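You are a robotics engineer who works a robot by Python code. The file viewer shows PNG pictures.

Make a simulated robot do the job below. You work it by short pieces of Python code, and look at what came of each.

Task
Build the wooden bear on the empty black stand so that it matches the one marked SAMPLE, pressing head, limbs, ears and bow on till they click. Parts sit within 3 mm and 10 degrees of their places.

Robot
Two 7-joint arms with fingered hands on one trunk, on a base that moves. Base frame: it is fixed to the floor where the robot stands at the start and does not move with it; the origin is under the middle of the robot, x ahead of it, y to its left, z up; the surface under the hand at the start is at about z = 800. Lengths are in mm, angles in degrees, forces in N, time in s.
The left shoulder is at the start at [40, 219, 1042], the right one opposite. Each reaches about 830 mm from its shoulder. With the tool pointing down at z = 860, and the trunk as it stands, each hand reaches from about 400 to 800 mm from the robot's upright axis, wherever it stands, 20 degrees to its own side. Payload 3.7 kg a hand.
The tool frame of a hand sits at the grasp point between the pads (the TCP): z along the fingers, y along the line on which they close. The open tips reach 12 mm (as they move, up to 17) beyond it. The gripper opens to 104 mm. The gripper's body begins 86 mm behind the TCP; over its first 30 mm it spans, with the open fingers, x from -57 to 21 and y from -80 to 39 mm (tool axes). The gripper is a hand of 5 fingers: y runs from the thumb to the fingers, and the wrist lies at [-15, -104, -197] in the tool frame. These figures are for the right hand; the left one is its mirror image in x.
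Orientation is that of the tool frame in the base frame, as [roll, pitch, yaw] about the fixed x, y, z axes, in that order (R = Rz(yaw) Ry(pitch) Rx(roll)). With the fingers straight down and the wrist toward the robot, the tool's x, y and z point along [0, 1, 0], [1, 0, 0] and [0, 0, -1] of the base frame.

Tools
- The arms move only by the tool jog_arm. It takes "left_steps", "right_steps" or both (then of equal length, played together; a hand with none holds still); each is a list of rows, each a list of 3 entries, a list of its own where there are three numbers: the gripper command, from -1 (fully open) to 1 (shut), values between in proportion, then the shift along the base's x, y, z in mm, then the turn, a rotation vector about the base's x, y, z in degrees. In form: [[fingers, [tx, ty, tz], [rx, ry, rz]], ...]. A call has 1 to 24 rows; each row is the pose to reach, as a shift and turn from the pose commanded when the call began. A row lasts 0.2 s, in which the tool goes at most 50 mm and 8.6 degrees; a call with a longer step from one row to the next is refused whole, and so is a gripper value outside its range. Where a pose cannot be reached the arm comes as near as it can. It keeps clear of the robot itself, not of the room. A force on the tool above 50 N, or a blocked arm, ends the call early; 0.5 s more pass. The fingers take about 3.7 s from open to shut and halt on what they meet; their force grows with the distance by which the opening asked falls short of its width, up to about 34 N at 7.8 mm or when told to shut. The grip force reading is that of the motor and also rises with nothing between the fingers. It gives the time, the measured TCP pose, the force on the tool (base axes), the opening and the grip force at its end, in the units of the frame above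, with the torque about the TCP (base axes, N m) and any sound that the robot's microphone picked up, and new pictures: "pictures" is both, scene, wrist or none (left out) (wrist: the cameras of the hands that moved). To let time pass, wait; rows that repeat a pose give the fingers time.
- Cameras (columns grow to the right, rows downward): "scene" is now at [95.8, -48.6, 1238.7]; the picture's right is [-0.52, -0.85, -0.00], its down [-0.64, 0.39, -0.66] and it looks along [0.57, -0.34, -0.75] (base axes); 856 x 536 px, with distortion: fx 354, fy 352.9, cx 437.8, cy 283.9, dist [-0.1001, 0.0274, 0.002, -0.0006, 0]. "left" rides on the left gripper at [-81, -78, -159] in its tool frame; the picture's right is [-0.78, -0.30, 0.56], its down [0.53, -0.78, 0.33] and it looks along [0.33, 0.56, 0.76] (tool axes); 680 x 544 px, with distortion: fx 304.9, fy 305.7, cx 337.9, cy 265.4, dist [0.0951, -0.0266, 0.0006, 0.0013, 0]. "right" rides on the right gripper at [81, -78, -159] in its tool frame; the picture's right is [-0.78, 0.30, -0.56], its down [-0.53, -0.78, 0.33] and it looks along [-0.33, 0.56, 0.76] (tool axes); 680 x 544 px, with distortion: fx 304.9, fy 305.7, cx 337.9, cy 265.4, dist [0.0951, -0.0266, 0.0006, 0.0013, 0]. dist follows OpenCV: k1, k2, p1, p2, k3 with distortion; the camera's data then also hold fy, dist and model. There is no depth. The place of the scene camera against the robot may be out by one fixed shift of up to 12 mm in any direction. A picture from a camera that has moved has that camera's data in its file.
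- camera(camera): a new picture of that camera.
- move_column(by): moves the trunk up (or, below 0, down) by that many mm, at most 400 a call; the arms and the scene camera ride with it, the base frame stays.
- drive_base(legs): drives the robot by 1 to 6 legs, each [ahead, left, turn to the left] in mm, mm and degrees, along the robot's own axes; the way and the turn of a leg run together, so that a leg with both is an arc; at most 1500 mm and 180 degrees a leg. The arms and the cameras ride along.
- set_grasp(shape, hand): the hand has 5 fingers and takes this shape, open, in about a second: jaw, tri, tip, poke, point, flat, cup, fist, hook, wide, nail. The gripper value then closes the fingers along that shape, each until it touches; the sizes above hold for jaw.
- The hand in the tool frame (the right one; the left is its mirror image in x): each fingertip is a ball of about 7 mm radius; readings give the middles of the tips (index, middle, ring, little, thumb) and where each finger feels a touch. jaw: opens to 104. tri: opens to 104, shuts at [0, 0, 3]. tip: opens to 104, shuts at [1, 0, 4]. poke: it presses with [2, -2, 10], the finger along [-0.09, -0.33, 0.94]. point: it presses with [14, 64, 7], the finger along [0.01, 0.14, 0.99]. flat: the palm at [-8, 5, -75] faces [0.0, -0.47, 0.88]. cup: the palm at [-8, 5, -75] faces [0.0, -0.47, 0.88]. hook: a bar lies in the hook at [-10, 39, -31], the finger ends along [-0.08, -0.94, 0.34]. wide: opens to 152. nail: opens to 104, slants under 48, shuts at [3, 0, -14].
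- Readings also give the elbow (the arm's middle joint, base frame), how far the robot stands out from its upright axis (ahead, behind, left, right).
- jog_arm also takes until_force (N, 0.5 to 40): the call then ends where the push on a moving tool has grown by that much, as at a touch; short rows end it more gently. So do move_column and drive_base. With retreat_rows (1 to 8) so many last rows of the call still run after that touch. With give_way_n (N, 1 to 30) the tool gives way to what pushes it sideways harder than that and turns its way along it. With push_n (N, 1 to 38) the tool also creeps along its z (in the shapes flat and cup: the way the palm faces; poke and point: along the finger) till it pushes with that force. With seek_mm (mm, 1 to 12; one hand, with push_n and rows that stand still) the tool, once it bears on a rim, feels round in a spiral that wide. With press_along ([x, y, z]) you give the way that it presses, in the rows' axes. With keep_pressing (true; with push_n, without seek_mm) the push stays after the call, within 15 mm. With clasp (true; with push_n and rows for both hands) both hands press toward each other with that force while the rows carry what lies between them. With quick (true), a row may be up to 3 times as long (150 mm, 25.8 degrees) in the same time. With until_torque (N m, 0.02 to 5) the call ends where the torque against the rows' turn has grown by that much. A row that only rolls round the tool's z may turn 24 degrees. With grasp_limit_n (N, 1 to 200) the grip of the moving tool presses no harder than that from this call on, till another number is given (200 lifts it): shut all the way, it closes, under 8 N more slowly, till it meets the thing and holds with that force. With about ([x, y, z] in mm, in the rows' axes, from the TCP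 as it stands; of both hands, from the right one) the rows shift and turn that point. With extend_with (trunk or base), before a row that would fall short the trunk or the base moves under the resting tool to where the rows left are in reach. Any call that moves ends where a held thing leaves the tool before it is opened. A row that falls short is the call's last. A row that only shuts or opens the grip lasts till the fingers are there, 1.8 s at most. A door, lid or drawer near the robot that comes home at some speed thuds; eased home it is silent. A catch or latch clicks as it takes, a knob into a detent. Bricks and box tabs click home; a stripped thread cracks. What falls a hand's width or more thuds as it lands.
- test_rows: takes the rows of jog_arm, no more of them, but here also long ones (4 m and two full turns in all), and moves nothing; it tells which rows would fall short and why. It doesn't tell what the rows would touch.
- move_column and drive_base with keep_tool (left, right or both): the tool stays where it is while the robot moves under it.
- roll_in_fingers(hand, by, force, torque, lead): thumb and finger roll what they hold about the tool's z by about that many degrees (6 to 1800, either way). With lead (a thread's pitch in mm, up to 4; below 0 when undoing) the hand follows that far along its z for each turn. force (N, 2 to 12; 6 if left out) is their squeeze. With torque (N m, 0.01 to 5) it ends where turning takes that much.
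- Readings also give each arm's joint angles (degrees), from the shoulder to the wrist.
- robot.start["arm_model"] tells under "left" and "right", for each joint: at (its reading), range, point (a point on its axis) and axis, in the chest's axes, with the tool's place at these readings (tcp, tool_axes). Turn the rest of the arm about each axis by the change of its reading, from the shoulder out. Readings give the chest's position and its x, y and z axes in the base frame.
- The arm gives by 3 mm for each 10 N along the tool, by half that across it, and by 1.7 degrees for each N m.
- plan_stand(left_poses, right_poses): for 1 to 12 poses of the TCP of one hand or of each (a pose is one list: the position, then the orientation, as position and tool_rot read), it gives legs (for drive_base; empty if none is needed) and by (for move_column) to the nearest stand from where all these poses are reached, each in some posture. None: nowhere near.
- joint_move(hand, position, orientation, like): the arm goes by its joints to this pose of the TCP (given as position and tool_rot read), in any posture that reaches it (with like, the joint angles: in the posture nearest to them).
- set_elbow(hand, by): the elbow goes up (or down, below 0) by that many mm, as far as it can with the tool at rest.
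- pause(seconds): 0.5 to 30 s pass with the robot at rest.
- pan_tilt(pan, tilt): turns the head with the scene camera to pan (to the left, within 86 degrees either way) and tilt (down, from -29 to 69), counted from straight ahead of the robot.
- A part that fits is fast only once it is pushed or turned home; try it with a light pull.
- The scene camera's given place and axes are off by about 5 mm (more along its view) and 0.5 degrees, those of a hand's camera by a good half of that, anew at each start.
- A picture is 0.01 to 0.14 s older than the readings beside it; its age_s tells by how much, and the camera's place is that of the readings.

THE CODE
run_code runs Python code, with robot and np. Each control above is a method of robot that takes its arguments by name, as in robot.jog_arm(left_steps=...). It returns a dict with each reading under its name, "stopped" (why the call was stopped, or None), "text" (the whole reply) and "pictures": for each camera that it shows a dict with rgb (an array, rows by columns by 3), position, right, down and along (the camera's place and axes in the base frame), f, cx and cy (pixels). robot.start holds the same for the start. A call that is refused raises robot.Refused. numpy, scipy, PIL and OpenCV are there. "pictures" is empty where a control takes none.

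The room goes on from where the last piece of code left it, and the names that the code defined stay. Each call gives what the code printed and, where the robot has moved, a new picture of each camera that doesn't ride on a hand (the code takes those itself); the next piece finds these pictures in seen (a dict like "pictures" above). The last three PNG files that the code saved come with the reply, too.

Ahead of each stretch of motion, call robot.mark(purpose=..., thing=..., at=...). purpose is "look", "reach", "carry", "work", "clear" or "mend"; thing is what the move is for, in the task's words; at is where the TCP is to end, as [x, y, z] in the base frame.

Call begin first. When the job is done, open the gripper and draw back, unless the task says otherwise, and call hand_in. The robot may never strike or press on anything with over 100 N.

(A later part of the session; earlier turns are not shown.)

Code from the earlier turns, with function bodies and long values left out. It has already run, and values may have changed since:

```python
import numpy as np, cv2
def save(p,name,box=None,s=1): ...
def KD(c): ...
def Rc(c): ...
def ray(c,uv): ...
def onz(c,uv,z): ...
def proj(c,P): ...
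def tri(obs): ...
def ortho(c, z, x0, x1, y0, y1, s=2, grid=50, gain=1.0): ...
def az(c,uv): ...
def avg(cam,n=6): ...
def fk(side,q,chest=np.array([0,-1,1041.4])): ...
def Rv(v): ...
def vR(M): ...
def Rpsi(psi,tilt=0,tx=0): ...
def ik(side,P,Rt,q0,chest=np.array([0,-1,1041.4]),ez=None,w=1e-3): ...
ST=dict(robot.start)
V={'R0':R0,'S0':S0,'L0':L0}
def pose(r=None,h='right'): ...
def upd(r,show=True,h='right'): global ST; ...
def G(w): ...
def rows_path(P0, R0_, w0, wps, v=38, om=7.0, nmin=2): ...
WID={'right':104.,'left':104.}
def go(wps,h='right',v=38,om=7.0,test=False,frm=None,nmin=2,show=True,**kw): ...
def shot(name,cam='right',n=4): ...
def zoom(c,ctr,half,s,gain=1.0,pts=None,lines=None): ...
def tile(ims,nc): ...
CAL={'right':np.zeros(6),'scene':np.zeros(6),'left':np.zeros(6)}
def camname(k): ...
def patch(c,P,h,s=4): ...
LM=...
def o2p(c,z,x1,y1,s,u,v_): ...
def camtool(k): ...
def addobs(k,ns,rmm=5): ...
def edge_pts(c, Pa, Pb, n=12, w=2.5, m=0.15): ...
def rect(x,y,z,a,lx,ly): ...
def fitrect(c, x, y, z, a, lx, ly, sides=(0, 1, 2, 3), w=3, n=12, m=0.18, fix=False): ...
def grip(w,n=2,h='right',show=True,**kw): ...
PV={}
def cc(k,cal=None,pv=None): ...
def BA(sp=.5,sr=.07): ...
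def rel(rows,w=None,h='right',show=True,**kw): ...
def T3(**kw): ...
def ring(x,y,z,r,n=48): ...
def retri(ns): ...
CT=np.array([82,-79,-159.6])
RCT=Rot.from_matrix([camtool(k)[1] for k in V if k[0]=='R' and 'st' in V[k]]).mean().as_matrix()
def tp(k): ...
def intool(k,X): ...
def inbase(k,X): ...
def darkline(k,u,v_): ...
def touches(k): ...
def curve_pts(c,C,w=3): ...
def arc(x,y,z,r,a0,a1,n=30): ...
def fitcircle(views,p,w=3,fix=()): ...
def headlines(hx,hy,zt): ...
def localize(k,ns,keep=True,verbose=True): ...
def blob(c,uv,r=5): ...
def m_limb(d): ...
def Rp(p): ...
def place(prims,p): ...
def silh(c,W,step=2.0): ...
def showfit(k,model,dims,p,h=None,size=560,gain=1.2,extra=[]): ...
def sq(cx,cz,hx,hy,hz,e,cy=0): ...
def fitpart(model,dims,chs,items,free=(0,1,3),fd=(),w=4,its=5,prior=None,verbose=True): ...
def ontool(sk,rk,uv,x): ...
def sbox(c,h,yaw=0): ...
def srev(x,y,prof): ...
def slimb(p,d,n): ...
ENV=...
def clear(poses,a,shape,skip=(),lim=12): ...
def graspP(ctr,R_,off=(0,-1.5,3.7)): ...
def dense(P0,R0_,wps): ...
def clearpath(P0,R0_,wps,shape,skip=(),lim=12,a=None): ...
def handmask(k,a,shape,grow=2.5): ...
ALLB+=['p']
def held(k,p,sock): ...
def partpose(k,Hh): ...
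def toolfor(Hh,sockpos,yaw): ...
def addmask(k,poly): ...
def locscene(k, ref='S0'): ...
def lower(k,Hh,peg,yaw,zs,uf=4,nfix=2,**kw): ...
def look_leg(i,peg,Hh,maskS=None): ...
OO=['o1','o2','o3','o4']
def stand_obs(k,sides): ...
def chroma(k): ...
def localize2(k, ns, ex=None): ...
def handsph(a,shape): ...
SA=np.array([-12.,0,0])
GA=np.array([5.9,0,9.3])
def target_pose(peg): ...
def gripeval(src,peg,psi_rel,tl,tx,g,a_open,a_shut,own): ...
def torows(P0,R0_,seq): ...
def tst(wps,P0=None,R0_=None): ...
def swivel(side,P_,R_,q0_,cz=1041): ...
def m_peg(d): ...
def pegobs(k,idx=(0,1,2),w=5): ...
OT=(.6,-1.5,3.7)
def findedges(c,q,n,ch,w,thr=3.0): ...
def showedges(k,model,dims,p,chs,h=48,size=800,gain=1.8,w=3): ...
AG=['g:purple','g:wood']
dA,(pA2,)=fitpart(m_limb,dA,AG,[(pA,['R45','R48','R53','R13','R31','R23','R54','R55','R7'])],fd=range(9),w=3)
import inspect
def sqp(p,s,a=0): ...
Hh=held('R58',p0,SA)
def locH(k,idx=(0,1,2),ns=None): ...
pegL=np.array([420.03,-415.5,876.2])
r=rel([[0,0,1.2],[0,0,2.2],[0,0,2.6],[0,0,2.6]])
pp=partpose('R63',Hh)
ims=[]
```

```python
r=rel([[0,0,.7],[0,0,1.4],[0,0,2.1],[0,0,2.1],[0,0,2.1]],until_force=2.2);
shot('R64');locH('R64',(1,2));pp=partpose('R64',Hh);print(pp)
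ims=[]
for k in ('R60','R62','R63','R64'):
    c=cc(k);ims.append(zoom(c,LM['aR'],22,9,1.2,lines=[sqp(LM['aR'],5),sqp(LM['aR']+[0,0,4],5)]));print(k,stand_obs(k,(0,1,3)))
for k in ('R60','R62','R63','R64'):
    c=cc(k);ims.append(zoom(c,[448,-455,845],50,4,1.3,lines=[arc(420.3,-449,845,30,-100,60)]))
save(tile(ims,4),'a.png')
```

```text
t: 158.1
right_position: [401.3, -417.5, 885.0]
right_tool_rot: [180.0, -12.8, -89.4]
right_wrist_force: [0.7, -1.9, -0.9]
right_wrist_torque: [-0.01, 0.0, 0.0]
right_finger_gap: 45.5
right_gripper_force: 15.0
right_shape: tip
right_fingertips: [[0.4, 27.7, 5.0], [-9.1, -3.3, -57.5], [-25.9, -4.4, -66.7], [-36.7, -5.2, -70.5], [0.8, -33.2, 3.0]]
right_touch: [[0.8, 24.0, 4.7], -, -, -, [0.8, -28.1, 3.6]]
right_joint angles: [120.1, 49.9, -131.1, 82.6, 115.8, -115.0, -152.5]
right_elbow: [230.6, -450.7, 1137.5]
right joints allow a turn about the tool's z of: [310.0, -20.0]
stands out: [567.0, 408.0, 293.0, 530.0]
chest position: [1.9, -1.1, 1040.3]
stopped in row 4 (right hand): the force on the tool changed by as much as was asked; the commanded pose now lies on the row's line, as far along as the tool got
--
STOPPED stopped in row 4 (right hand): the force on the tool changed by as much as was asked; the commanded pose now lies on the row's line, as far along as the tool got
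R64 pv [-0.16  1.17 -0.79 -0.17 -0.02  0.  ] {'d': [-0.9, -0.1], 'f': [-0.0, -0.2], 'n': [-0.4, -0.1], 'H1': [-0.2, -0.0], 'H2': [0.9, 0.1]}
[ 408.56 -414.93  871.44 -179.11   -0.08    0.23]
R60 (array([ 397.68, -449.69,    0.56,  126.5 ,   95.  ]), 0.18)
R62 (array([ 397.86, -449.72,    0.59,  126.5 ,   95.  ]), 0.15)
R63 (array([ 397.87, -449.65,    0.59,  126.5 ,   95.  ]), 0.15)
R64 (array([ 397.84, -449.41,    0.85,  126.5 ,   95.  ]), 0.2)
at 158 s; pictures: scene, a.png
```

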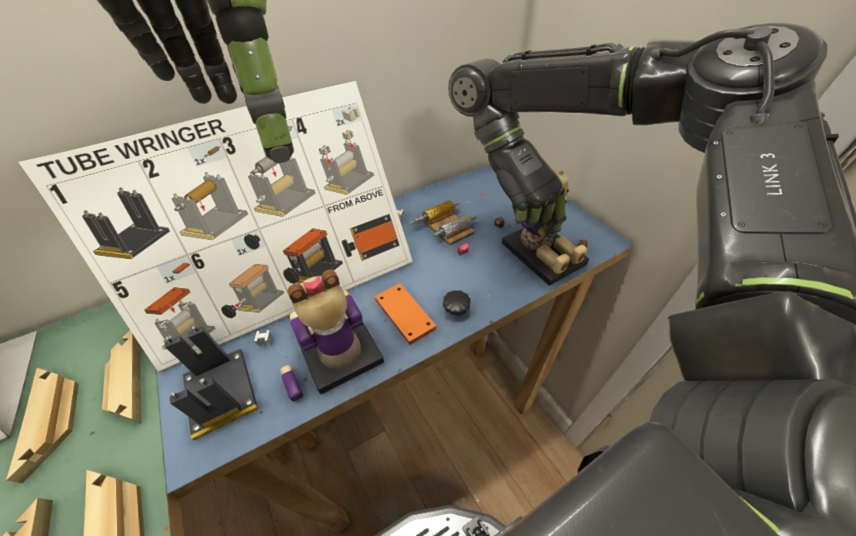

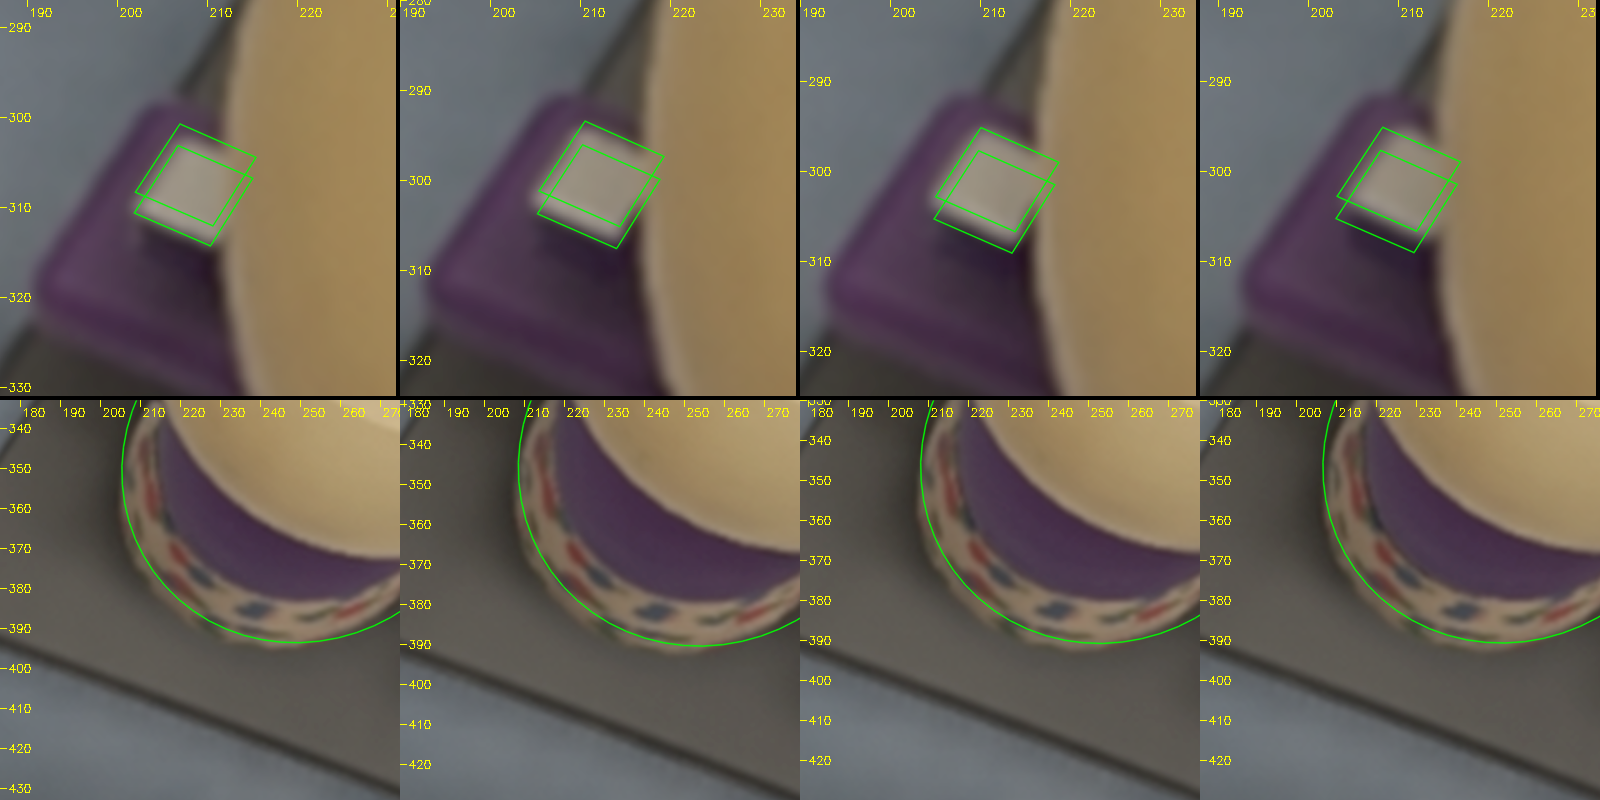

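```python
def clearh(poses,a,shape,h='right',skip=(),lim=15):
    N,S=handsph(a,shape);S=S.copy();out={}
    if h=='left': S[:,0]*=-1
    for P_,R_ in [(p[0],p[1]) for p in poses]:
        X=S[:,:3]@R_.T+P_
        for n,f in ENV.items():
            if n in skip: continue
            d=f(X)-S[:,3];i=d.argmin()
            if d[i]<lim and (n not in out or d[i]<out[n][1]): out[n]=(N[i],round(float(d[i]),1))
    return out
pB6=np.array([380.2,18.3,800.6,0,0,0]);pR6=np.r_[LM['aR'][:2]-(Rv([0,0,180.6])@SA)[:2],868.3,180.6,0,0]
def gp(p6,rp,tilt,tx,g,h):
    R_=Rpsi(p6[3]+rp,tilt,tx);return graspP(p6[:3]+Rp(p6)@np.array(g),R_,(OT[0]*(1 if h=='right' else -1),-2,OT[2])),R_
sk=('table','armB','armB_end','ledge')
for h in ('right','left'):
  for rp,a,g,txs in ((0,30,GA,(-8,0,8)),(180,30,GA,(-8,0,8)),(90,15,[12,0,9.3],(-25,-12,0,12,25)),(-90,15,[12,0,9.3],(-25,-12,0,12,25))):
    res=[]
    for tilt in range(-48,49,4):
        for tx in txs:
            A=gp(pB6,rp,tilt,tx,g,h);B=gp(pR6,rp,tilt,tx,g,h)
            o1=clearh([A],a+4,'tip',h,sk);o2=clearh([B,(B[0]+[0,0,11],B[1])],a,'tip',h,sk)
            m=min([v[1] for v in list(o1.values())+list(o2.values())]+[15]);res.append((m,tilt,tx,{k:v for k,v in {**o1,**o2}.items() if v[1]<8}))
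    res.sort(key=lambda x:-x[0]);print(h,rp);[print('   ',x) for x in res[:3]]
```

```text
right 0
    (-11.9, -16, 8, {'sarms': ('little', -5.8), 'wallR': ('cam', -7.4), 'bear': ('little', -11.9), 'muzzle': ('ring', -3.4)})
    (-14.0, -12, 8, {'sarms': ('little', -9.9), 'wallR': ('cam', 3.7), 'bear': ('little', -14.0), 'muzzle': ('ring', -6.6), 'hpegs': ('thumb', 6.9)})
    (-14.7, -20, 0, {'sarms': ('little', -0.6), 'wallR': ('cam', -14.3), 'bear': ('little', -14.7), 'muzzle': ('ring', -1.0), 'hpegs': ('little', 2.9)})
right 180
    (2.6, 12, 8, {'wr1': ('palm', 2.6), 'bear': ('index', 3.9)})
    (1.2, 8, 8, {'bear': ('index', 1.2)})
    (-1.3, 4, 8, {'bear': ('index', -1.3), 'hpegs': ('palm', 5.3)})
right 90
    (-5.1, 20, 25, {'sstand': ('thumb', 3.7), 'wr1': ('index', -4.9), 'wr2': ('little', -5.1), 'wrb': ('index', 1.5), 'bear': ('thumb', 1.2), 'muzzle': ('thumb', -2.7)})
    (-5.6, 24, 25, {'sstand': ('thumb', 3.7), 'wr1': ('index', -0.9), 'wr2': ('little', -5.6), 'wrb': ('index', 1.6), 'bear': ('thumb', 3.0), 'muzzle': ('thumb', -2.6)})
    (-5.6, 28, 25, {'sstand': ('thumb', 3.7), 'wr1': ('index', 1.5), 'wr2': ('little', -5.6), 'wrb': ('index', 1.7), 'bear': ('thumb', 4.3), 'muzzle': ('thumb', -2.6)})
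right -90
    (-16.2, -32, 0, {'sstand': ('index', -8.5), 'sarms': ('middle', -10.4), 'slegs': ('index', -1.8), 'card': ('cam', -16.2), 'wallR': ('wrist', -8.9), 'bear': ('ring', -15.1), 'muzzle': ('middle', -12.9), 'hpegs': ('little', 1.9)})
    (-18.0, -28, 0, {'sstand': ('index', -7.9), 'sarms': ('index', -10.7), 'slegs': ('index', -1.1), 'card': ('cam', -4.2), 'wallR': ('wrist', -8.7), 'bear': ('ring', -18.0), 'muzzle': ('middle', -12.9), 'hpegs': ('little', -2.4)})
    (-19.8, -32, 12, {'sstand': ('index', -12.4), 'sample': ('little', -2.8), 'sarms': ('middle', -18.0), 'slegs': ('index', -12.1), 'card': ('cam', -16.9), 'bear': ('ring', -19.8), 'muzzle': ('middle', -16.7), 'hpegs': ('little', -0.8)})
left 0
    (0.1, -12, 8, {'wr1': ('palm', 0.1), 'bear': ('thumb', 2.2)})
    (-0.9, -8, 8, {'wr1': ('palm', 3.9), 'bear': ('thumb', -0.9), 'hpegs': ('thumb', 2.8)})
    (-1.9, -8, -8, {'wr1': ('palm', -1.9), 'bear': ('thumb', 0.6), 'hpegs': ('thumb', 6.7)})
left 180
    (-19.0, 20, -8, {'sarms': ('little', 2.0), 'wallR': ('cam', -11.9), 'bear': ('ring', -19.0), 'muzzle': ('little', 2.8), 'hpegs': ('ring', -6.8)})
    (-19.2, 20, 8, {'sarms': ('little', 5.3), 'wallR': ('cam', -19.0), 'bear': ('ring', -19.2), 'muzzle': ('little', 6.8), 'hpegs': ('little', -10.2)})
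    (-19.8, 20, 0, {'sarms': ('little', 3.4), 'wallR': ('cam', -16.0), 'bear': ('ring', -19.8), 'muzzle': ('little', 4.0), 'hpegs': ('little', -9.7)})
left 90
    (-8.0, 28, 25, {'sstand': ('thumb', 3.7), 'wr1': ('ring', -8.0), 'wrb': ('index', -0.3), 'card': ('cam', -3.9), 'bear': ('thumb', 3.4), 'muzzle': ('thumb', -2.6)})
    (-8.1, 20, 25, {'sstand': ('thumb', 3.8), 'wr1': ('ring', -8.1), 'wrb': ('index', -0.0), 'bear': ('thumb', 0.2), 'muzzle': ('thumb', -2.7)})
    (-8.1, 24, 25, {'sstand': ('thumb', 3.8), 'wr1': ('ring', -8.1), 'wrb': ('index', -0.2), 'bear': ('thumb', 2.0), 'muzzle': ('thumb', -2.7)})
left -90
    (-10.7, -40, 0, {'sstand': ('index', -6.8), 'sarms': ('index', -10.7), 'slegs': ('index', 0.6), 'wr2': ('wrist', -3.9), 'blk': ('little', 2.5), 'card': ('wrist', -6.7), 'wallR': ('wrist', -9.4), 'bear': ('index', -1.4), 'muzzle': ('index', -8.4)})
    (-10.7, -36, 0, {'sstand': ('index', -6.7), 'sarms': ('index', -10.7), 'slegs': ('index', 2.0), 'wr2': ('wrist', -2.3), 'blk': ('little', 6.5), 'card': ('wrist', 6.8), 'wallR': ('wrist', -9.3), 'bear': ('index', -1.8), 'muzzle': ('index', -10.3)})
    (-12.2, -32, 0, {'sstand': ('index', -6.7), 'sarms': ('index', -10.7), 'slegs': ('index', 4.1), 'wr2': ('wrist', 1.6), 'wallR': ('wrist', -9.1), 'bear': ('index', -2.3), 'muzzle': ('index', -12.2)})
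at 158 s; pictures: none, as the robot has not moved
```

```python
for tilt in (-4,0,4,8,12):
    print(tilt,clearh([gp(pB6,0,tilt,0,GA,'left')],40,'tip','left',sk,lim=30))
def envc(n): return [np.round(c.cell_contents,1).tolist() for c in (ENV[n].__closure__ or []) if not callable(c.cell_contents) and np.size(c.cell_contents)<7]
for n in ('knob','rolls','bow','ear1','ear2'): print(n,envc(n))
for ctr,yw in (((440,-250),-100),((435,-262),-100),((435,-262),-115),((430,-290),-110),((420,-320),-110),((420,-320),-130)):
    pM=np.r_[ctr,800.6,yw,0,0]
    print(ctr,yw,clearh([gp(pM,0,3,0,GA,'left')],40,'tip','left',sk,lim=30),clearh([gp(pM,180,16,0,GA,'right')],40,'tip','right',sk,lim=30))
for tilt in (12,14,16,18,20,24):
    B=gp(pR6,180,tilt,0,GA,'right');print(tilt,clearh([B,(B[0]+[0,0,11],B[1])],30,'tip','right',('table',),lim=20))
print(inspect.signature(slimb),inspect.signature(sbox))
```

```text
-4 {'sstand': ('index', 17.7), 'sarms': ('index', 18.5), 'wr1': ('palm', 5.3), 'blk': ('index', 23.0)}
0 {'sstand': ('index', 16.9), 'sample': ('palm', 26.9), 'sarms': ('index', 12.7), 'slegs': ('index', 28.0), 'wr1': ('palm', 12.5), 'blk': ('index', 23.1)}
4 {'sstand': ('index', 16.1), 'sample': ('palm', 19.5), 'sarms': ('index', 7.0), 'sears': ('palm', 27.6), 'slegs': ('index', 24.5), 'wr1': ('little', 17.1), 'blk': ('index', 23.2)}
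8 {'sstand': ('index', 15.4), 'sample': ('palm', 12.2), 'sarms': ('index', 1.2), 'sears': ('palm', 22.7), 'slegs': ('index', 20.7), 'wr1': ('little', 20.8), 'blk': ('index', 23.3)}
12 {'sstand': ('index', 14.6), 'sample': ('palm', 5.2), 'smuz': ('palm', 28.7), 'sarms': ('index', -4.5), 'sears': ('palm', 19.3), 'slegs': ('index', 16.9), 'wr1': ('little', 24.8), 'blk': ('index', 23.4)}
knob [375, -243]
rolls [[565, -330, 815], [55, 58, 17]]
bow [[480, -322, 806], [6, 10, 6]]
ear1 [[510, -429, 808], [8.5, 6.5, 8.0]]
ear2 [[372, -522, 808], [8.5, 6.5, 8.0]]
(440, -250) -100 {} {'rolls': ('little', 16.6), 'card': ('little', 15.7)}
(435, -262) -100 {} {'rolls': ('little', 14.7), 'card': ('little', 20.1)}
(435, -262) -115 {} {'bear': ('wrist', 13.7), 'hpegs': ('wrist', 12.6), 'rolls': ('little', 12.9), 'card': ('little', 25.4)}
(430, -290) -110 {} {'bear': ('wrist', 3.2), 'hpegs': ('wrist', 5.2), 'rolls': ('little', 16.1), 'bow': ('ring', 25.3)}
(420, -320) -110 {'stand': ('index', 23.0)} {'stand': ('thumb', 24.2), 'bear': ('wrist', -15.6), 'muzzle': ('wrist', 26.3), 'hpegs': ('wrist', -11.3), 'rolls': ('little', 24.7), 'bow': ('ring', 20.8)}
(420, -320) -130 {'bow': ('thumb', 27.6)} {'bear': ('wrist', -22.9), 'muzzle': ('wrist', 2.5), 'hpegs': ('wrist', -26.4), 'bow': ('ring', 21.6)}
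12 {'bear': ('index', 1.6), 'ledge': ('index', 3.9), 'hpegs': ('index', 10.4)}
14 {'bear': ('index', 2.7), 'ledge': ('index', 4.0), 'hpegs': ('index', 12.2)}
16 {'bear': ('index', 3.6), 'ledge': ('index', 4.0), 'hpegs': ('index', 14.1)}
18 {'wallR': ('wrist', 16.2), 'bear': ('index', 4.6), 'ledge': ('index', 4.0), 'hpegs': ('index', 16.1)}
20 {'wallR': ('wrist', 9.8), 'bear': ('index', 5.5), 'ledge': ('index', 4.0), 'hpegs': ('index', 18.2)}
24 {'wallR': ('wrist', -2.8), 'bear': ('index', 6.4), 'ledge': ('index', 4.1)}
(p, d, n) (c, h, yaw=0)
at 158 s; pictures: none, as the robot has not moved
```

```python
pL6=np.r_[pegL[:2]-(Rv([0,0,180.6])@SA)[:2],868.3,180.6,0,0];ENV.update(slimb(pL6,dA,'armL'))
P,Rm=pose();pM=np.r_[436,-256,800.6,-100,0,0]
gM=gp(pM,180,17,0,GA,'right');gR=gp(pR6,180,17,0,GA,'right')
wr=[(P+[0,22,0],Rm,60),(P+[5,45,70],Rm,64),(np.array([420,-385,1000]),Rpsi(150,14),70),(np.array([430,-400,1005]),Rpsi(80,17),70)]
print(clearpath(P-[0,0,3],Rm,wr,'tip',skip=('armL','armL_end')))
tst([(a,b) for a,b,_ in wr]+[(gM[0]+[0,0,150],gM[1]),gM,(gM[0]+[0,0,190],gM[1]),(np.array([400,-420,1010]),Rpsi(30,17)),(gR[0]+[0,-25,110],gR[1]),(gR[0]+[0,-22,12],gR[1]),gR])
PL,RL=pose(h='left');gB=gp(pB6,0,.5,0,GA,'left');gML=gp(pM,0,.5,0,GA,'left')
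def tstL(wps):
    P0,R0_=pose(h='left')
    seq=rows_path(P0,R0_,60,[(np.array(a,float),b,60) for a,b in wps],12,3);sq_=[seq[i] for i in np.linspace(len(seq)/24,len(seq)-1,24).round().astype(int)]
    print(robot.test_rows(left_steps=torows(P0,R0_,sq_))['text'])
tstL([(gB[0]+[0,0,200],gB[1]),gB,(gB[0]+[0,0,200],gB[1]),(gML[0]+[0,40,200],gML[1]),gML])
print(gB[0],gML[0])
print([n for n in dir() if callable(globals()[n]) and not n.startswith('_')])
```

```text
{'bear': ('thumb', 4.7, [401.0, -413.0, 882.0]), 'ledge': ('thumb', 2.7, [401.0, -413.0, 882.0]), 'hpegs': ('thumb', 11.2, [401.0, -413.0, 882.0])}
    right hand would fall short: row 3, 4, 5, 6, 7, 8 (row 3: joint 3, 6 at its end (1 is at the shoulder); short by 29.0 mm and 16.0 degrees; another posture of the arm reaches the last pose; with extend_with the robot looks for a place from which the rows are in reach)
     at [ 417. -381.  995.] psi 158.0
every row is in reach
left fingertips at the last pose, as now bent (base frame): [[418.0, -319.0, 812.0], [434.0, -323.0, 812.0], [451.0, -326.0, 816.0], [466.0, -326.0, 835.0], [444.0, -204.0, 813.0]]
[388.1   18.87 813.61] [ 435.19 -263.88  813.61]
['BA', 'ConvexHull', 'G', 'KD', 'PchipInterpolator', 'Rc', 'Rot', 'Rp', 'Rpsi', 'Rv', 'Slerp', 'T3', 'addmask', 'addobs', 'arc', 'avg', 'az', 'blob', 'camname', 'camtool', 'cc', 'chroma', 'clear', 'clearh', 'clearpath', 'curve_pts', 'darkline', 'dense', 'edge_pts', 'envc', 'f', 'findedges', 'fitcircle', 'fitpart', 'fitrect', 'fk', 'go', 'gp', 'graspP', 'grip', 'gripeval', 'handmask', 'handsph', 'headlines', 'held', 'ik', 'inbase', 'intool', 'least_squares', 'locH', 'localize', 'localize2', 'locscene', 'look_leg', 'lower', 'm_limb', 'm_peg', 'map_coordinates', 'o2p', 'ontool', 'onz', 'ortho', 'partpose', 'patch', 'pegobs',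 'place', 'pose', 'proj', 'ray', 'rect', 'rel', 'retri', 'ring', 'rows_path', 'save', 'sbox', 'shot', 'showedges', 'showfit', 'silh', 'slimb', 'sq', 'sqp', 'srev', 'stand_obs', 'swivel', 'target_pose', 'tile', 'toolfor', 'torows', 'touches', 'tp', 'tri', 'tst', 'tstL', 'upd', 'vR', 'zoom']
at 158 s; pictures: scene
```

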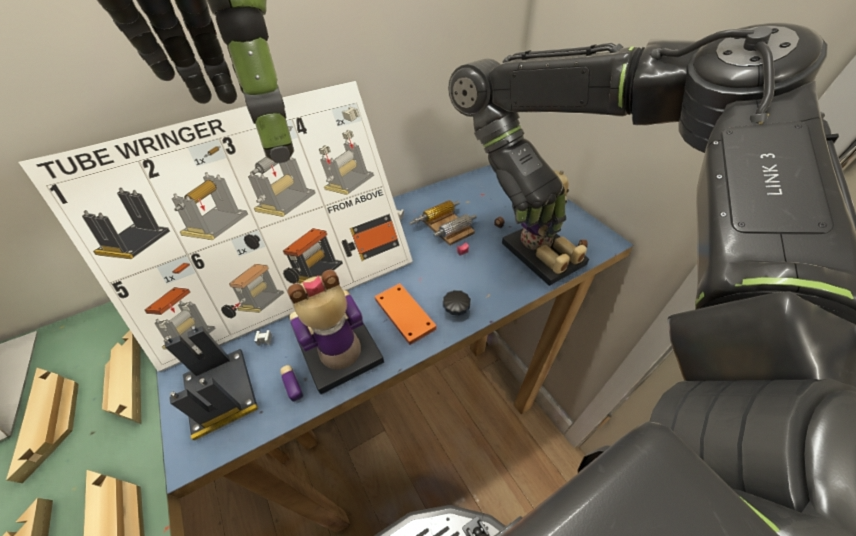

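```python
for nm,wps in {
 'a':[(P+[0,22,0],Rm),(P+[5,60,25],Rpsi(178,10)),([410,-345,920],Rpsi(150,5)),([410,-350,940],Rpsi(110,5)),([410,-370,975],Rpsi(75,10)),([410,-400,985],Rpsi(60,15))],
 'b':[(P+[0,22,0],Rm),(P+[5,50,40],Rpsi(178,13,-10)),([415,-375,970],Rpsi(150,0,-15)),([420,-395,990],Rpsi(110,-5,-5)),([420,-405,990],Rpsi(75,5,0))],
 'c':[(P+[0,22,0],Rm),(P+[5,50,40],Rpsi(178,13,10)),([415,-375,970],Rpsi(150,0,15)),([420,-395,990],Rpsi(110,-5,5)),([420,-405,990],Rpsi(75,5,0))],
 }.items():
    print(nm);tst(wps)
```

```text
a
    every row is in reach
b
    right hand would fall short: row 3, 4, 5, 6, 7, 8, 9, 10, 11, 12, 13, 14 (row 3: joint 3, 6 at its end (1 is at the shoulder); short by 5.0 mm and 1.0 degrees; another posture of the arm reaches the last pose; with extend_with the robot looks for a place from which the rows are in reach)
     at [ 406. -368.  921.] psi 176.0
c
    every row is in reach
at 158 s; pictures: scene
```

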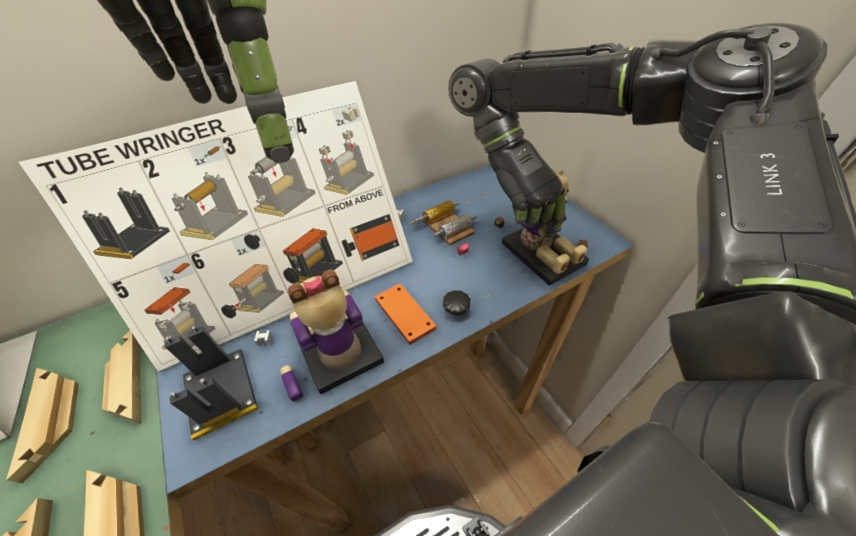

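```python
wr=[(P+[0,22,0],Rm,60),(P+[5,55,28],Rpsi(178,10,3),64),(np.array([410,-348,925]),Rpsi(150,5,5),68),(np.array([410,-355,955]),Rpsi(110,5,3),68),(np.array([415,-395,990]),Rpsi(72,10),68)]
print(clearpath(P-[0,0,3],Rm,wr,'tip',skip=('armL','armL_end'),lim=25))
tst([(a,b) for a,b,_ in wr])
tst([(a,b) for a,b,_ in wr]+[(gM[0]+[0,-20,130],gM[1]),gM,(gM[0]+[0,0,120],gM[1]),(np.array([390,-380,1000]),Rpsi(40,17)),(gR[0]+[-10,-25,110],gR[1]),(gR[0]+[0,-15,12],gR[1]),gR])
print(clearh([(gR[0]+[-10,-25,110],gR[1]),(gR[0]+[0,-15,12],gR[1])],30,'tip',lim=25))
```

```text
{'bear': ('thumb', 4.4, [401.0, -414.0, 882.0]), 'muzzle': ('index', 17.0, [401.0, -414.0, 882.0]), 'ledge': ('thumb', 2.7, [401.0, -414.0, 882.0]), 'hpegs': ('thumb', 10.9, [401.0, -414.0, 882.0])}
    every row is in reach
    every row is in reach
{'wallR': ('wrist', -5.5), 'bear': ('index', 16.7), 'ledge': ('index', 16.1)}
at 158 s; pictures: scene
```

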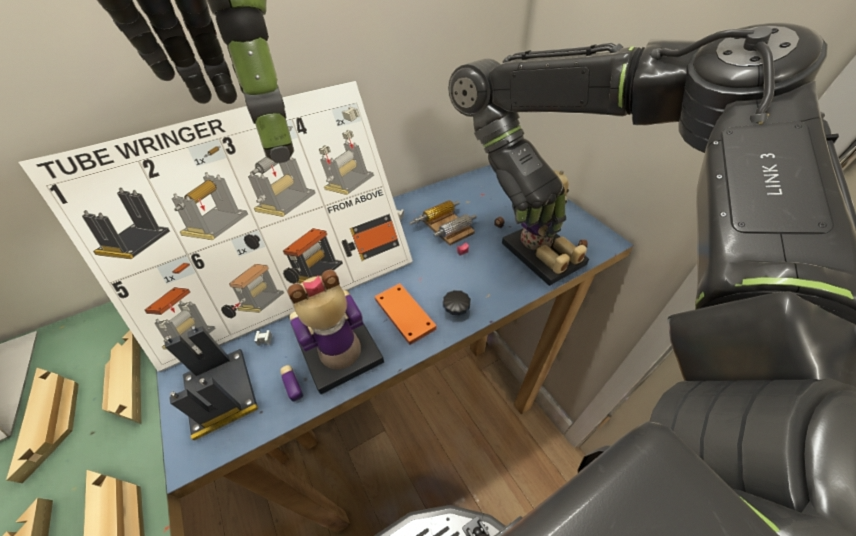

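```python
robot.mark(purpose='clear',thing='left arm of the bear',at=[415,-395,990])
r=rel([[0,-.3,-1.8],[0,-.5,-3.6],[0,-.5,-3.6,0,0,0,60],[0,-.5,-3.6,0,0,0,60]])
shot('R65');locH('R65',(1,2));print(partpose('R65',Hh));save(V['R65'],'a.png')
```

```text
t: 159.9
right_position: [400.7, -418.1, 882.6]
right_tool_rot: [180.0, -12.8, -89.5]
right_wrist_force: [0.6, -0.9, -0.9]
right_mean force: [-0.06, -0.2, 0.0]
right_wrist_torque: [0.01, 0.0, 0.02]
right_finger_gap: 61.2
right_gripper_force: 0.0
right_shape: tip
right_fingertips: [[0.0, 36.9, 4.7], [-9.0, -3.5, -46.8], [-24.8, -5.7, -57.2], [-36.4, -8.2, -62.7], [-0.7, -37.6, 2.4]]
right_joint angles: [119.7, 50.0, -131.1, 82.6, 115.6, -114.6, -152.5]
right_elbow: [232.4, -454.4, 1137.4]
right joints allow a turn about the tool's z of: [310.0, -20.0]
stands out: [566.0, 408.0, 293.0, 530.0]
chest position: [1.7, -0.8, 1040.3]
--
R65 pv [-0.48  0.78 -0.46 -0.16 -0.04  0.  ] {'d': [-0.6, -0.0], 'f': [-0.2, -0.1], 'n': [-0.4, 0.2], 'H1': [-0.2, -0.2], 'H2': [1.1, 0.2]}
[ 408.29 -415.38  868.06 -179.18   -0.08    0.24]
at 160 s; pictures: scene, a.png
```

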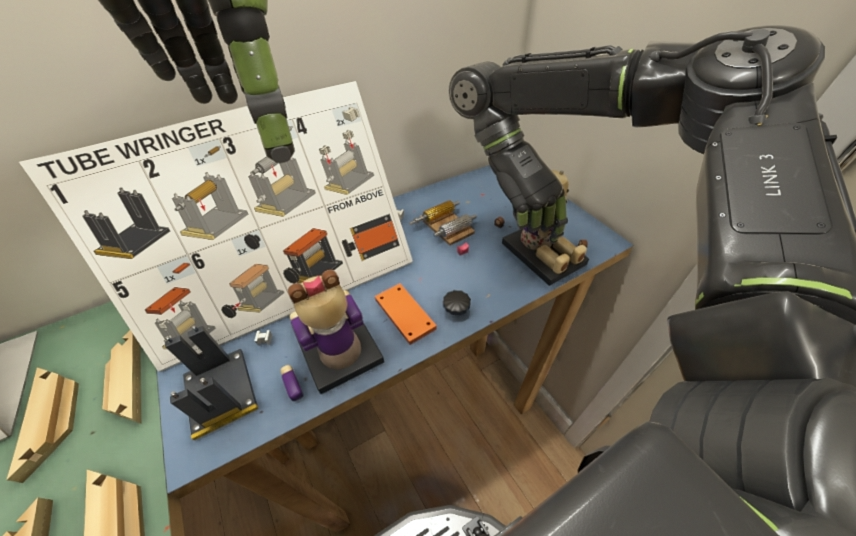

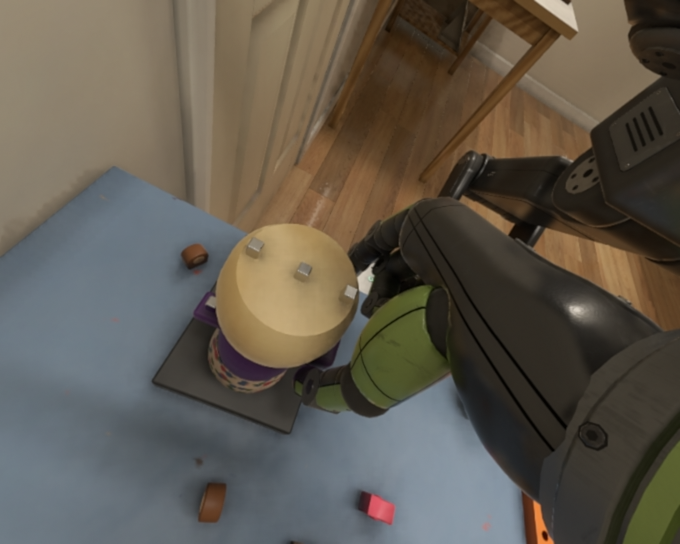

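```python
P,Rm=pose();wr[0]=(P+[0,22,1],Rm,60);wr[1]=(P+[5,55,28],wr[1][1],64)
r=go(wr,v=30)
shot('R66');localize('R66',ALLB+OO);shot('S66','scene',n=4);shot('L66','left',n=4)
save(tile([V['R66']['rgb'],V['L66']['rgb']],2),'a.png')
```

```text
t: 164.0
right_position: [416.7, -394.8, 990.4]
right_tool_rot: [179.6, -10.4, 162.2]
right_wrist_force: [-0.6, 0.0, 0.9]
right_wrist_torque: [-0.02, -0.02, -0.01]
right_finger_gap: 68.2
right_gripper_force: 0.0
right_shape: tip
right_fingertips: [[-0.2, 40.2, 3.4], [-9.0, -3.5, -46.8], [-25.0, -7.3, -54.7], [-36.8, -7.9, -62.4], [-0.1, -41.1, 3.3]]
right_joint angles: [130.6, 69.3, -119.3, 75.8, 138.9, -94.0, -58.9]
right_elbow: [145.9, -512.5, 1117.8]
right joints allow a turn about the tool's z of: [190.0, -40.0]
stands out: [496.0, 408.0, 293.0, 577.0]
chest position: [0.3, -1.8, 1041.1]
--
R66 pv [ 1.61 -0.22 -0.58 -0.04 -0.06  0.03] {'c': [0.0, -0.5], 'e': [0.0, 0.2], 'f': [0.2, 0.5], 'j': [0.1, -0.1], 'k': [0.3, 0.3], 'l': [0.1, -0.3], 'o1': [-0.2, -0.0], 'o2': [-0.1, 0.2], 'o3': [-0.2, 0.0], 'o4': [-0.1, 0.2]}
at 164 s; pictures: scene, a.png
```

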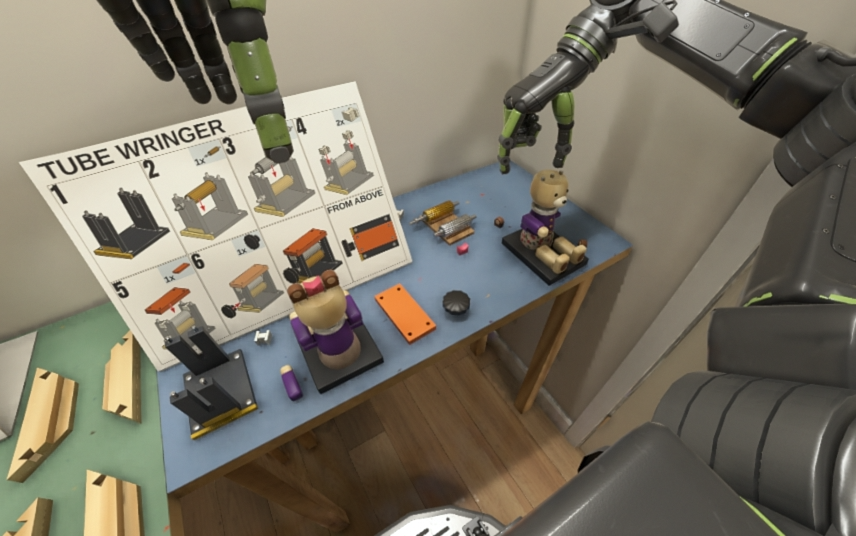

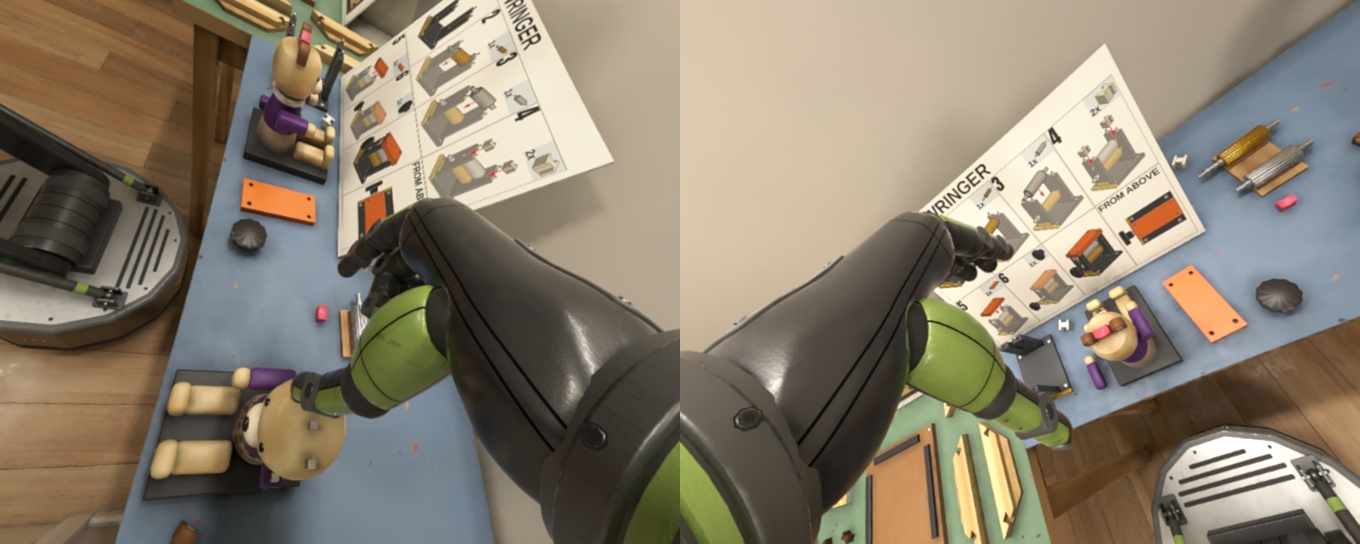

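```python
print(stand_obs('R66',(1,2,3)))
locscene('S66');localize('L66',ALLB+OO)
sA=np.array([389.8+12,-58.8-33.6,868.3,0,0,0])
save(tile([showfit('R66',m_limb,dA,pL6),showfit('S66',m_limb,dA,pL6,h=30),showfit('R66',m_limb,dA,sA,h=70),showfit('S66',m_limb,dA,pB6),showfit('L66',m_limb,dA,pB6),zoom(cc('R66'),[304,45],30,9)],3),'a.png')
fitpart(m_limb,dA,AG,[(pB6,['S66','L66'])]);fitpart(m_limb,dA,AG,[(pB6,['S66'])]);fitpart(m_limb,dA,AG,[(pB6,['L66'])]);print(CAL)
```

```text
(array([ 395.82, -449.35,    0.13,  126.5 ,   95.  ]), 0.38)
L66 pv [-0.4   0.   -0.45  0.01  0.04  0.03] {'a': [0.0, -0.0], 'c': [-0.4, 0.1], 'e': [0.0, -0.3], 'f': [0.2, -0.3], 'h': [0.3, 0.0], 'o1': [0.1, 0.2], 'o2': [-0.0, 0.2], 'o3': [-0.0, 0.1], 'o4': [0.1, 0.1]}
n 109 med 0.24 sd [0.19 0.13 0.54] pose [379.08  18.36 800.6   -0.15   0.     0.  ]
n 60 med 0.14 sd [0.26 0.15 0.66] pose [378.77  18.52 800.6    0.02   0.     0.  ]
n 51 med 0.1 sd [0.25 0.2  0.87] pose [379.37  17.97 800.6    0.17   0.     0.  ]
{'right': array([ 0.68,  1.94,  3.57,  0.41, -0.15, -0.22]), 'scene': array([-8.18, -4.94, -7.12,  0.05, -0.26, -0.54]), 'left': array([ 0.34, -0.67, -0.05,  0.01, -0.11, -0.09])}
at 164 s; pictures: a.png
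```

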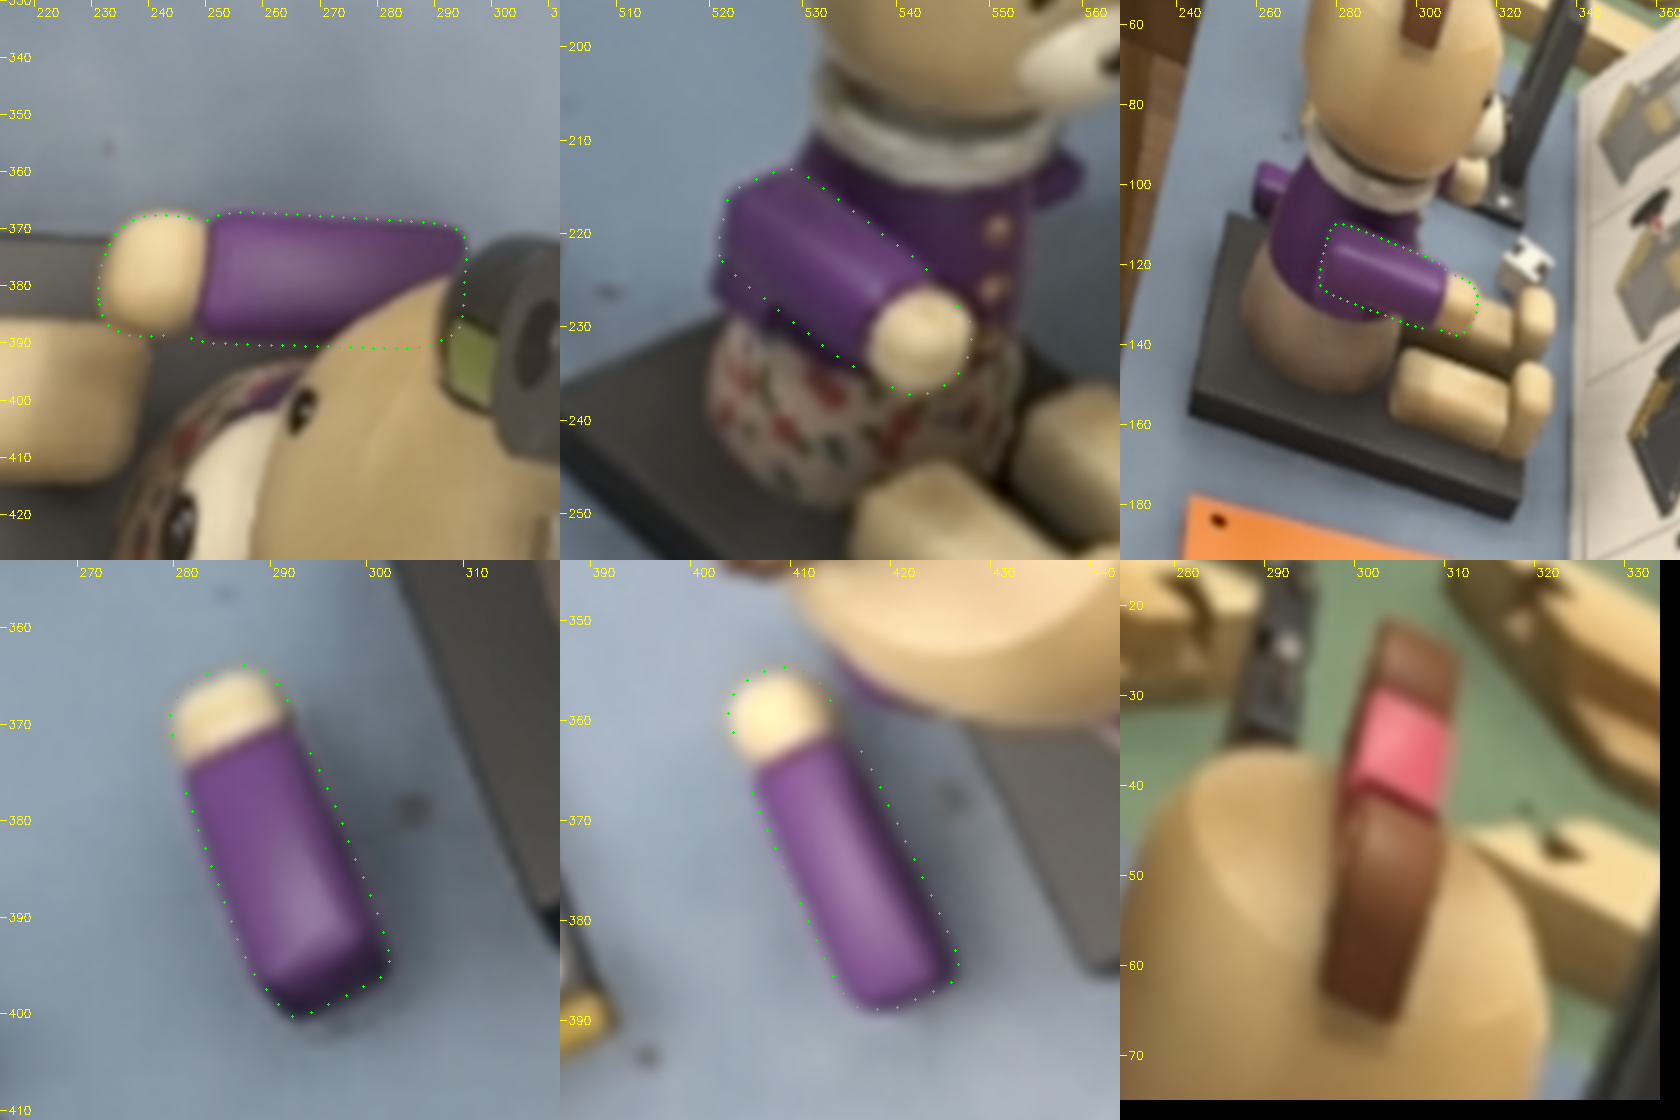

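```python
pB6=np.array([379.1,18.3,800.6,0,0,0]);gB=gp(pB6,0,.5,0,GA,'left')
robot.mark(purpose='reach',thing='right arm of the bear',at=gB[0].round().tolist())
upd(robot.set_grasp(shape='tip',hand='left'),False,'left');WID['left']=104
PL,RL=pose(h='left')
wl=[(np.array([380,12,1050]),gB[1],84),(gB[0]+[0,0,140],gB[1],70),(gB[0]+[0,0,55],gB[1],68)]
print(clearh([(a,b) for a,b,w in dense(PL,RL,wl)],45,'tip','left',lim=25))
r=go(wl,h='left')
shot('L67','left');localize('L67',ALLB+OO);shot('S67','scene');locscene('S67')
save(tile([showfit('L67',m_limb,dA,pB6,size=544),V['L67']['rgb']],2),'a.png')
```

```text
{'sarms': ('index', 20.7), 'sears': ('palm', 24.9), 'wr1': ('little', 24.4)}
t: 168.0
left_position: [387.4, 20.1, 870.0]
left_tool_rot: [-179.8, -0.7, 90.0]
left_wrist_force: [0.2, 0.4, 0.2]
left_wrist_torque: [-0.01, -0.03, -0.01]
left_finger_gap: 70.5
left_gripper_force: 0.2
left_shape: tip
left_fingertips: [[0.3, 41.5, 3.2], [9.2, -4.3, -46.6], [25.1, -6.9, -54.9], [37.1, -8.2, -62.2], [1.0, -42.1, 3.2]]
left_joint angles: [112.7, 20.7, -104.8, 127.7, 67.4, -83.4, 109.8]
left_elbow: [321.9, 312.0, 1152.9]
left joints allow a turn about the tool's z of: [250.0, -110.0]
stands out: [496.0, 408.0, 378.0, 577.0]
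chest position: [0.8, -1.3, 1041.0]
--
L67 pv [0. 0. 0. 0. 0. 0.] {}
at 168 s; pictures: scene, a.png
```

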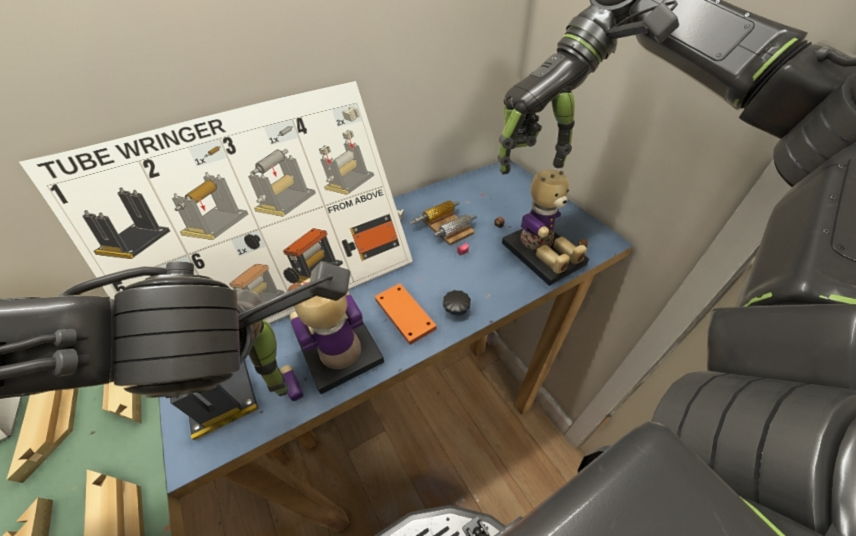

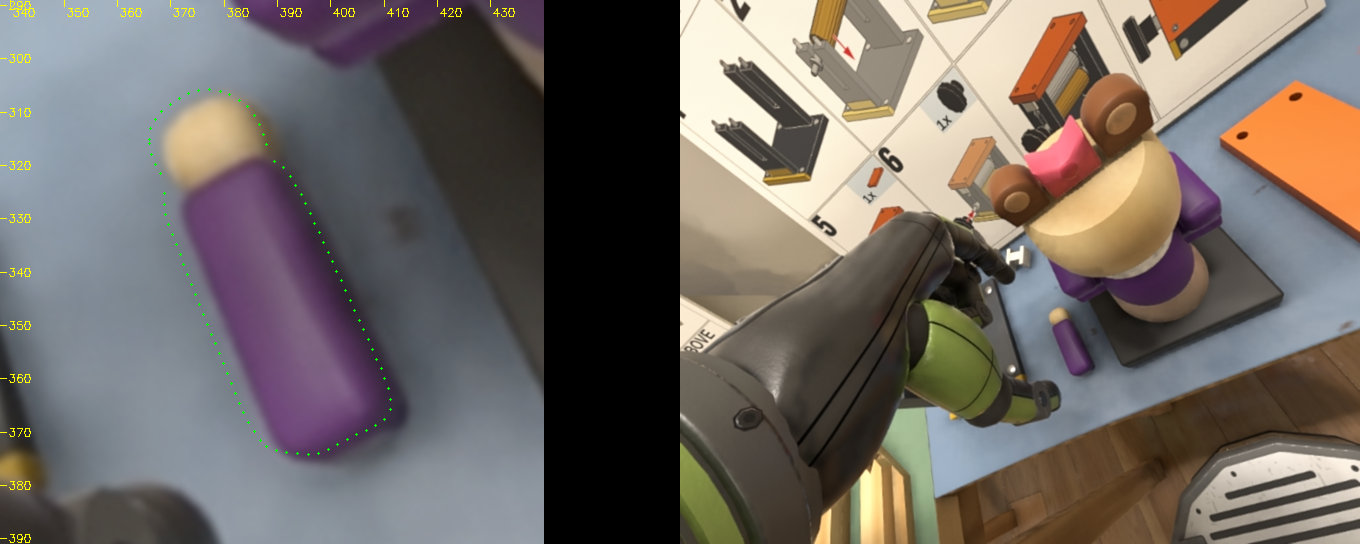

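```python
print(CT,RCT,camtool('L67'),camtool('L66'))
CTL=CT*[-1,1,1];RCTL=RCT*np.array([[1,-1,-1],[-1,1,1],[-1,1,1]]);print(RCTL)
def tp(k):
    c=V[k];d=PV.get(k,np.zeros(6));ct,rct=(CTL,RCTL) if k[0]=='L' else (CT,RCT)
    Rm=Rv(d[3:])@Rc(c).T@rct;return c['position']+d[:3]-Rm@ct,Rm
Pt,Rtt=tp('L67');print(Pt,vR(Rtt@gB[1].T))
_,(q,)=fitpart(m_limb,dA,AG,[(pB6,['L67'])],w=5)
tips=[Pt+Rtt@np.array(ST['left_fingertips'][i]) for i in (0,4)]
c=cc('L67')
save(tile([showfit('L67',m_limb,dA,q),zoom(c,tips[0],28,10,1.5,pts=tips),zoom(c,tips[1],28,10,1.5,pts=tips),zoom(c,[390,150],93,3,1.0),zoom(cc('S67'),tips[1],28,10,1.5,pts=tips)],3),'a.png')
```

```text
[  82.   -79.  -159.6] [[-0.78  0.3  -0.56]
 [-0.53 -0.78  0.33]
 [-0.33  0.56  0.76]] (array([ -82.05,  -80.36, -159.43]), array([[-0.78, -0.3 ,  0.56],
       [ 0.53, -0.78,  0.33],
       [ 0.33,  0.56,  0.76]])) (array([ -81.32,  -78.38, -160.81]), array([[-0.78, -0.3 ,  0.56],
       [ 0.53, -0.78,  0.33],
       [ 0.33,  0.56,  0.76]]))
[[-0.78 -0.3   0.56]
 [ 0.53 -0.78  0.33]
 [ 0.33  0.56  0.76]]
[386.12  20.17 869.94] [ 0.26  0.2  -0.04]
n 104 med 0.31 sd [0.13 0.09 0.34] pose [376.83  16.23 800.6    0.44   0.     0.  ]
at 168 s; pictures: a.png
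```

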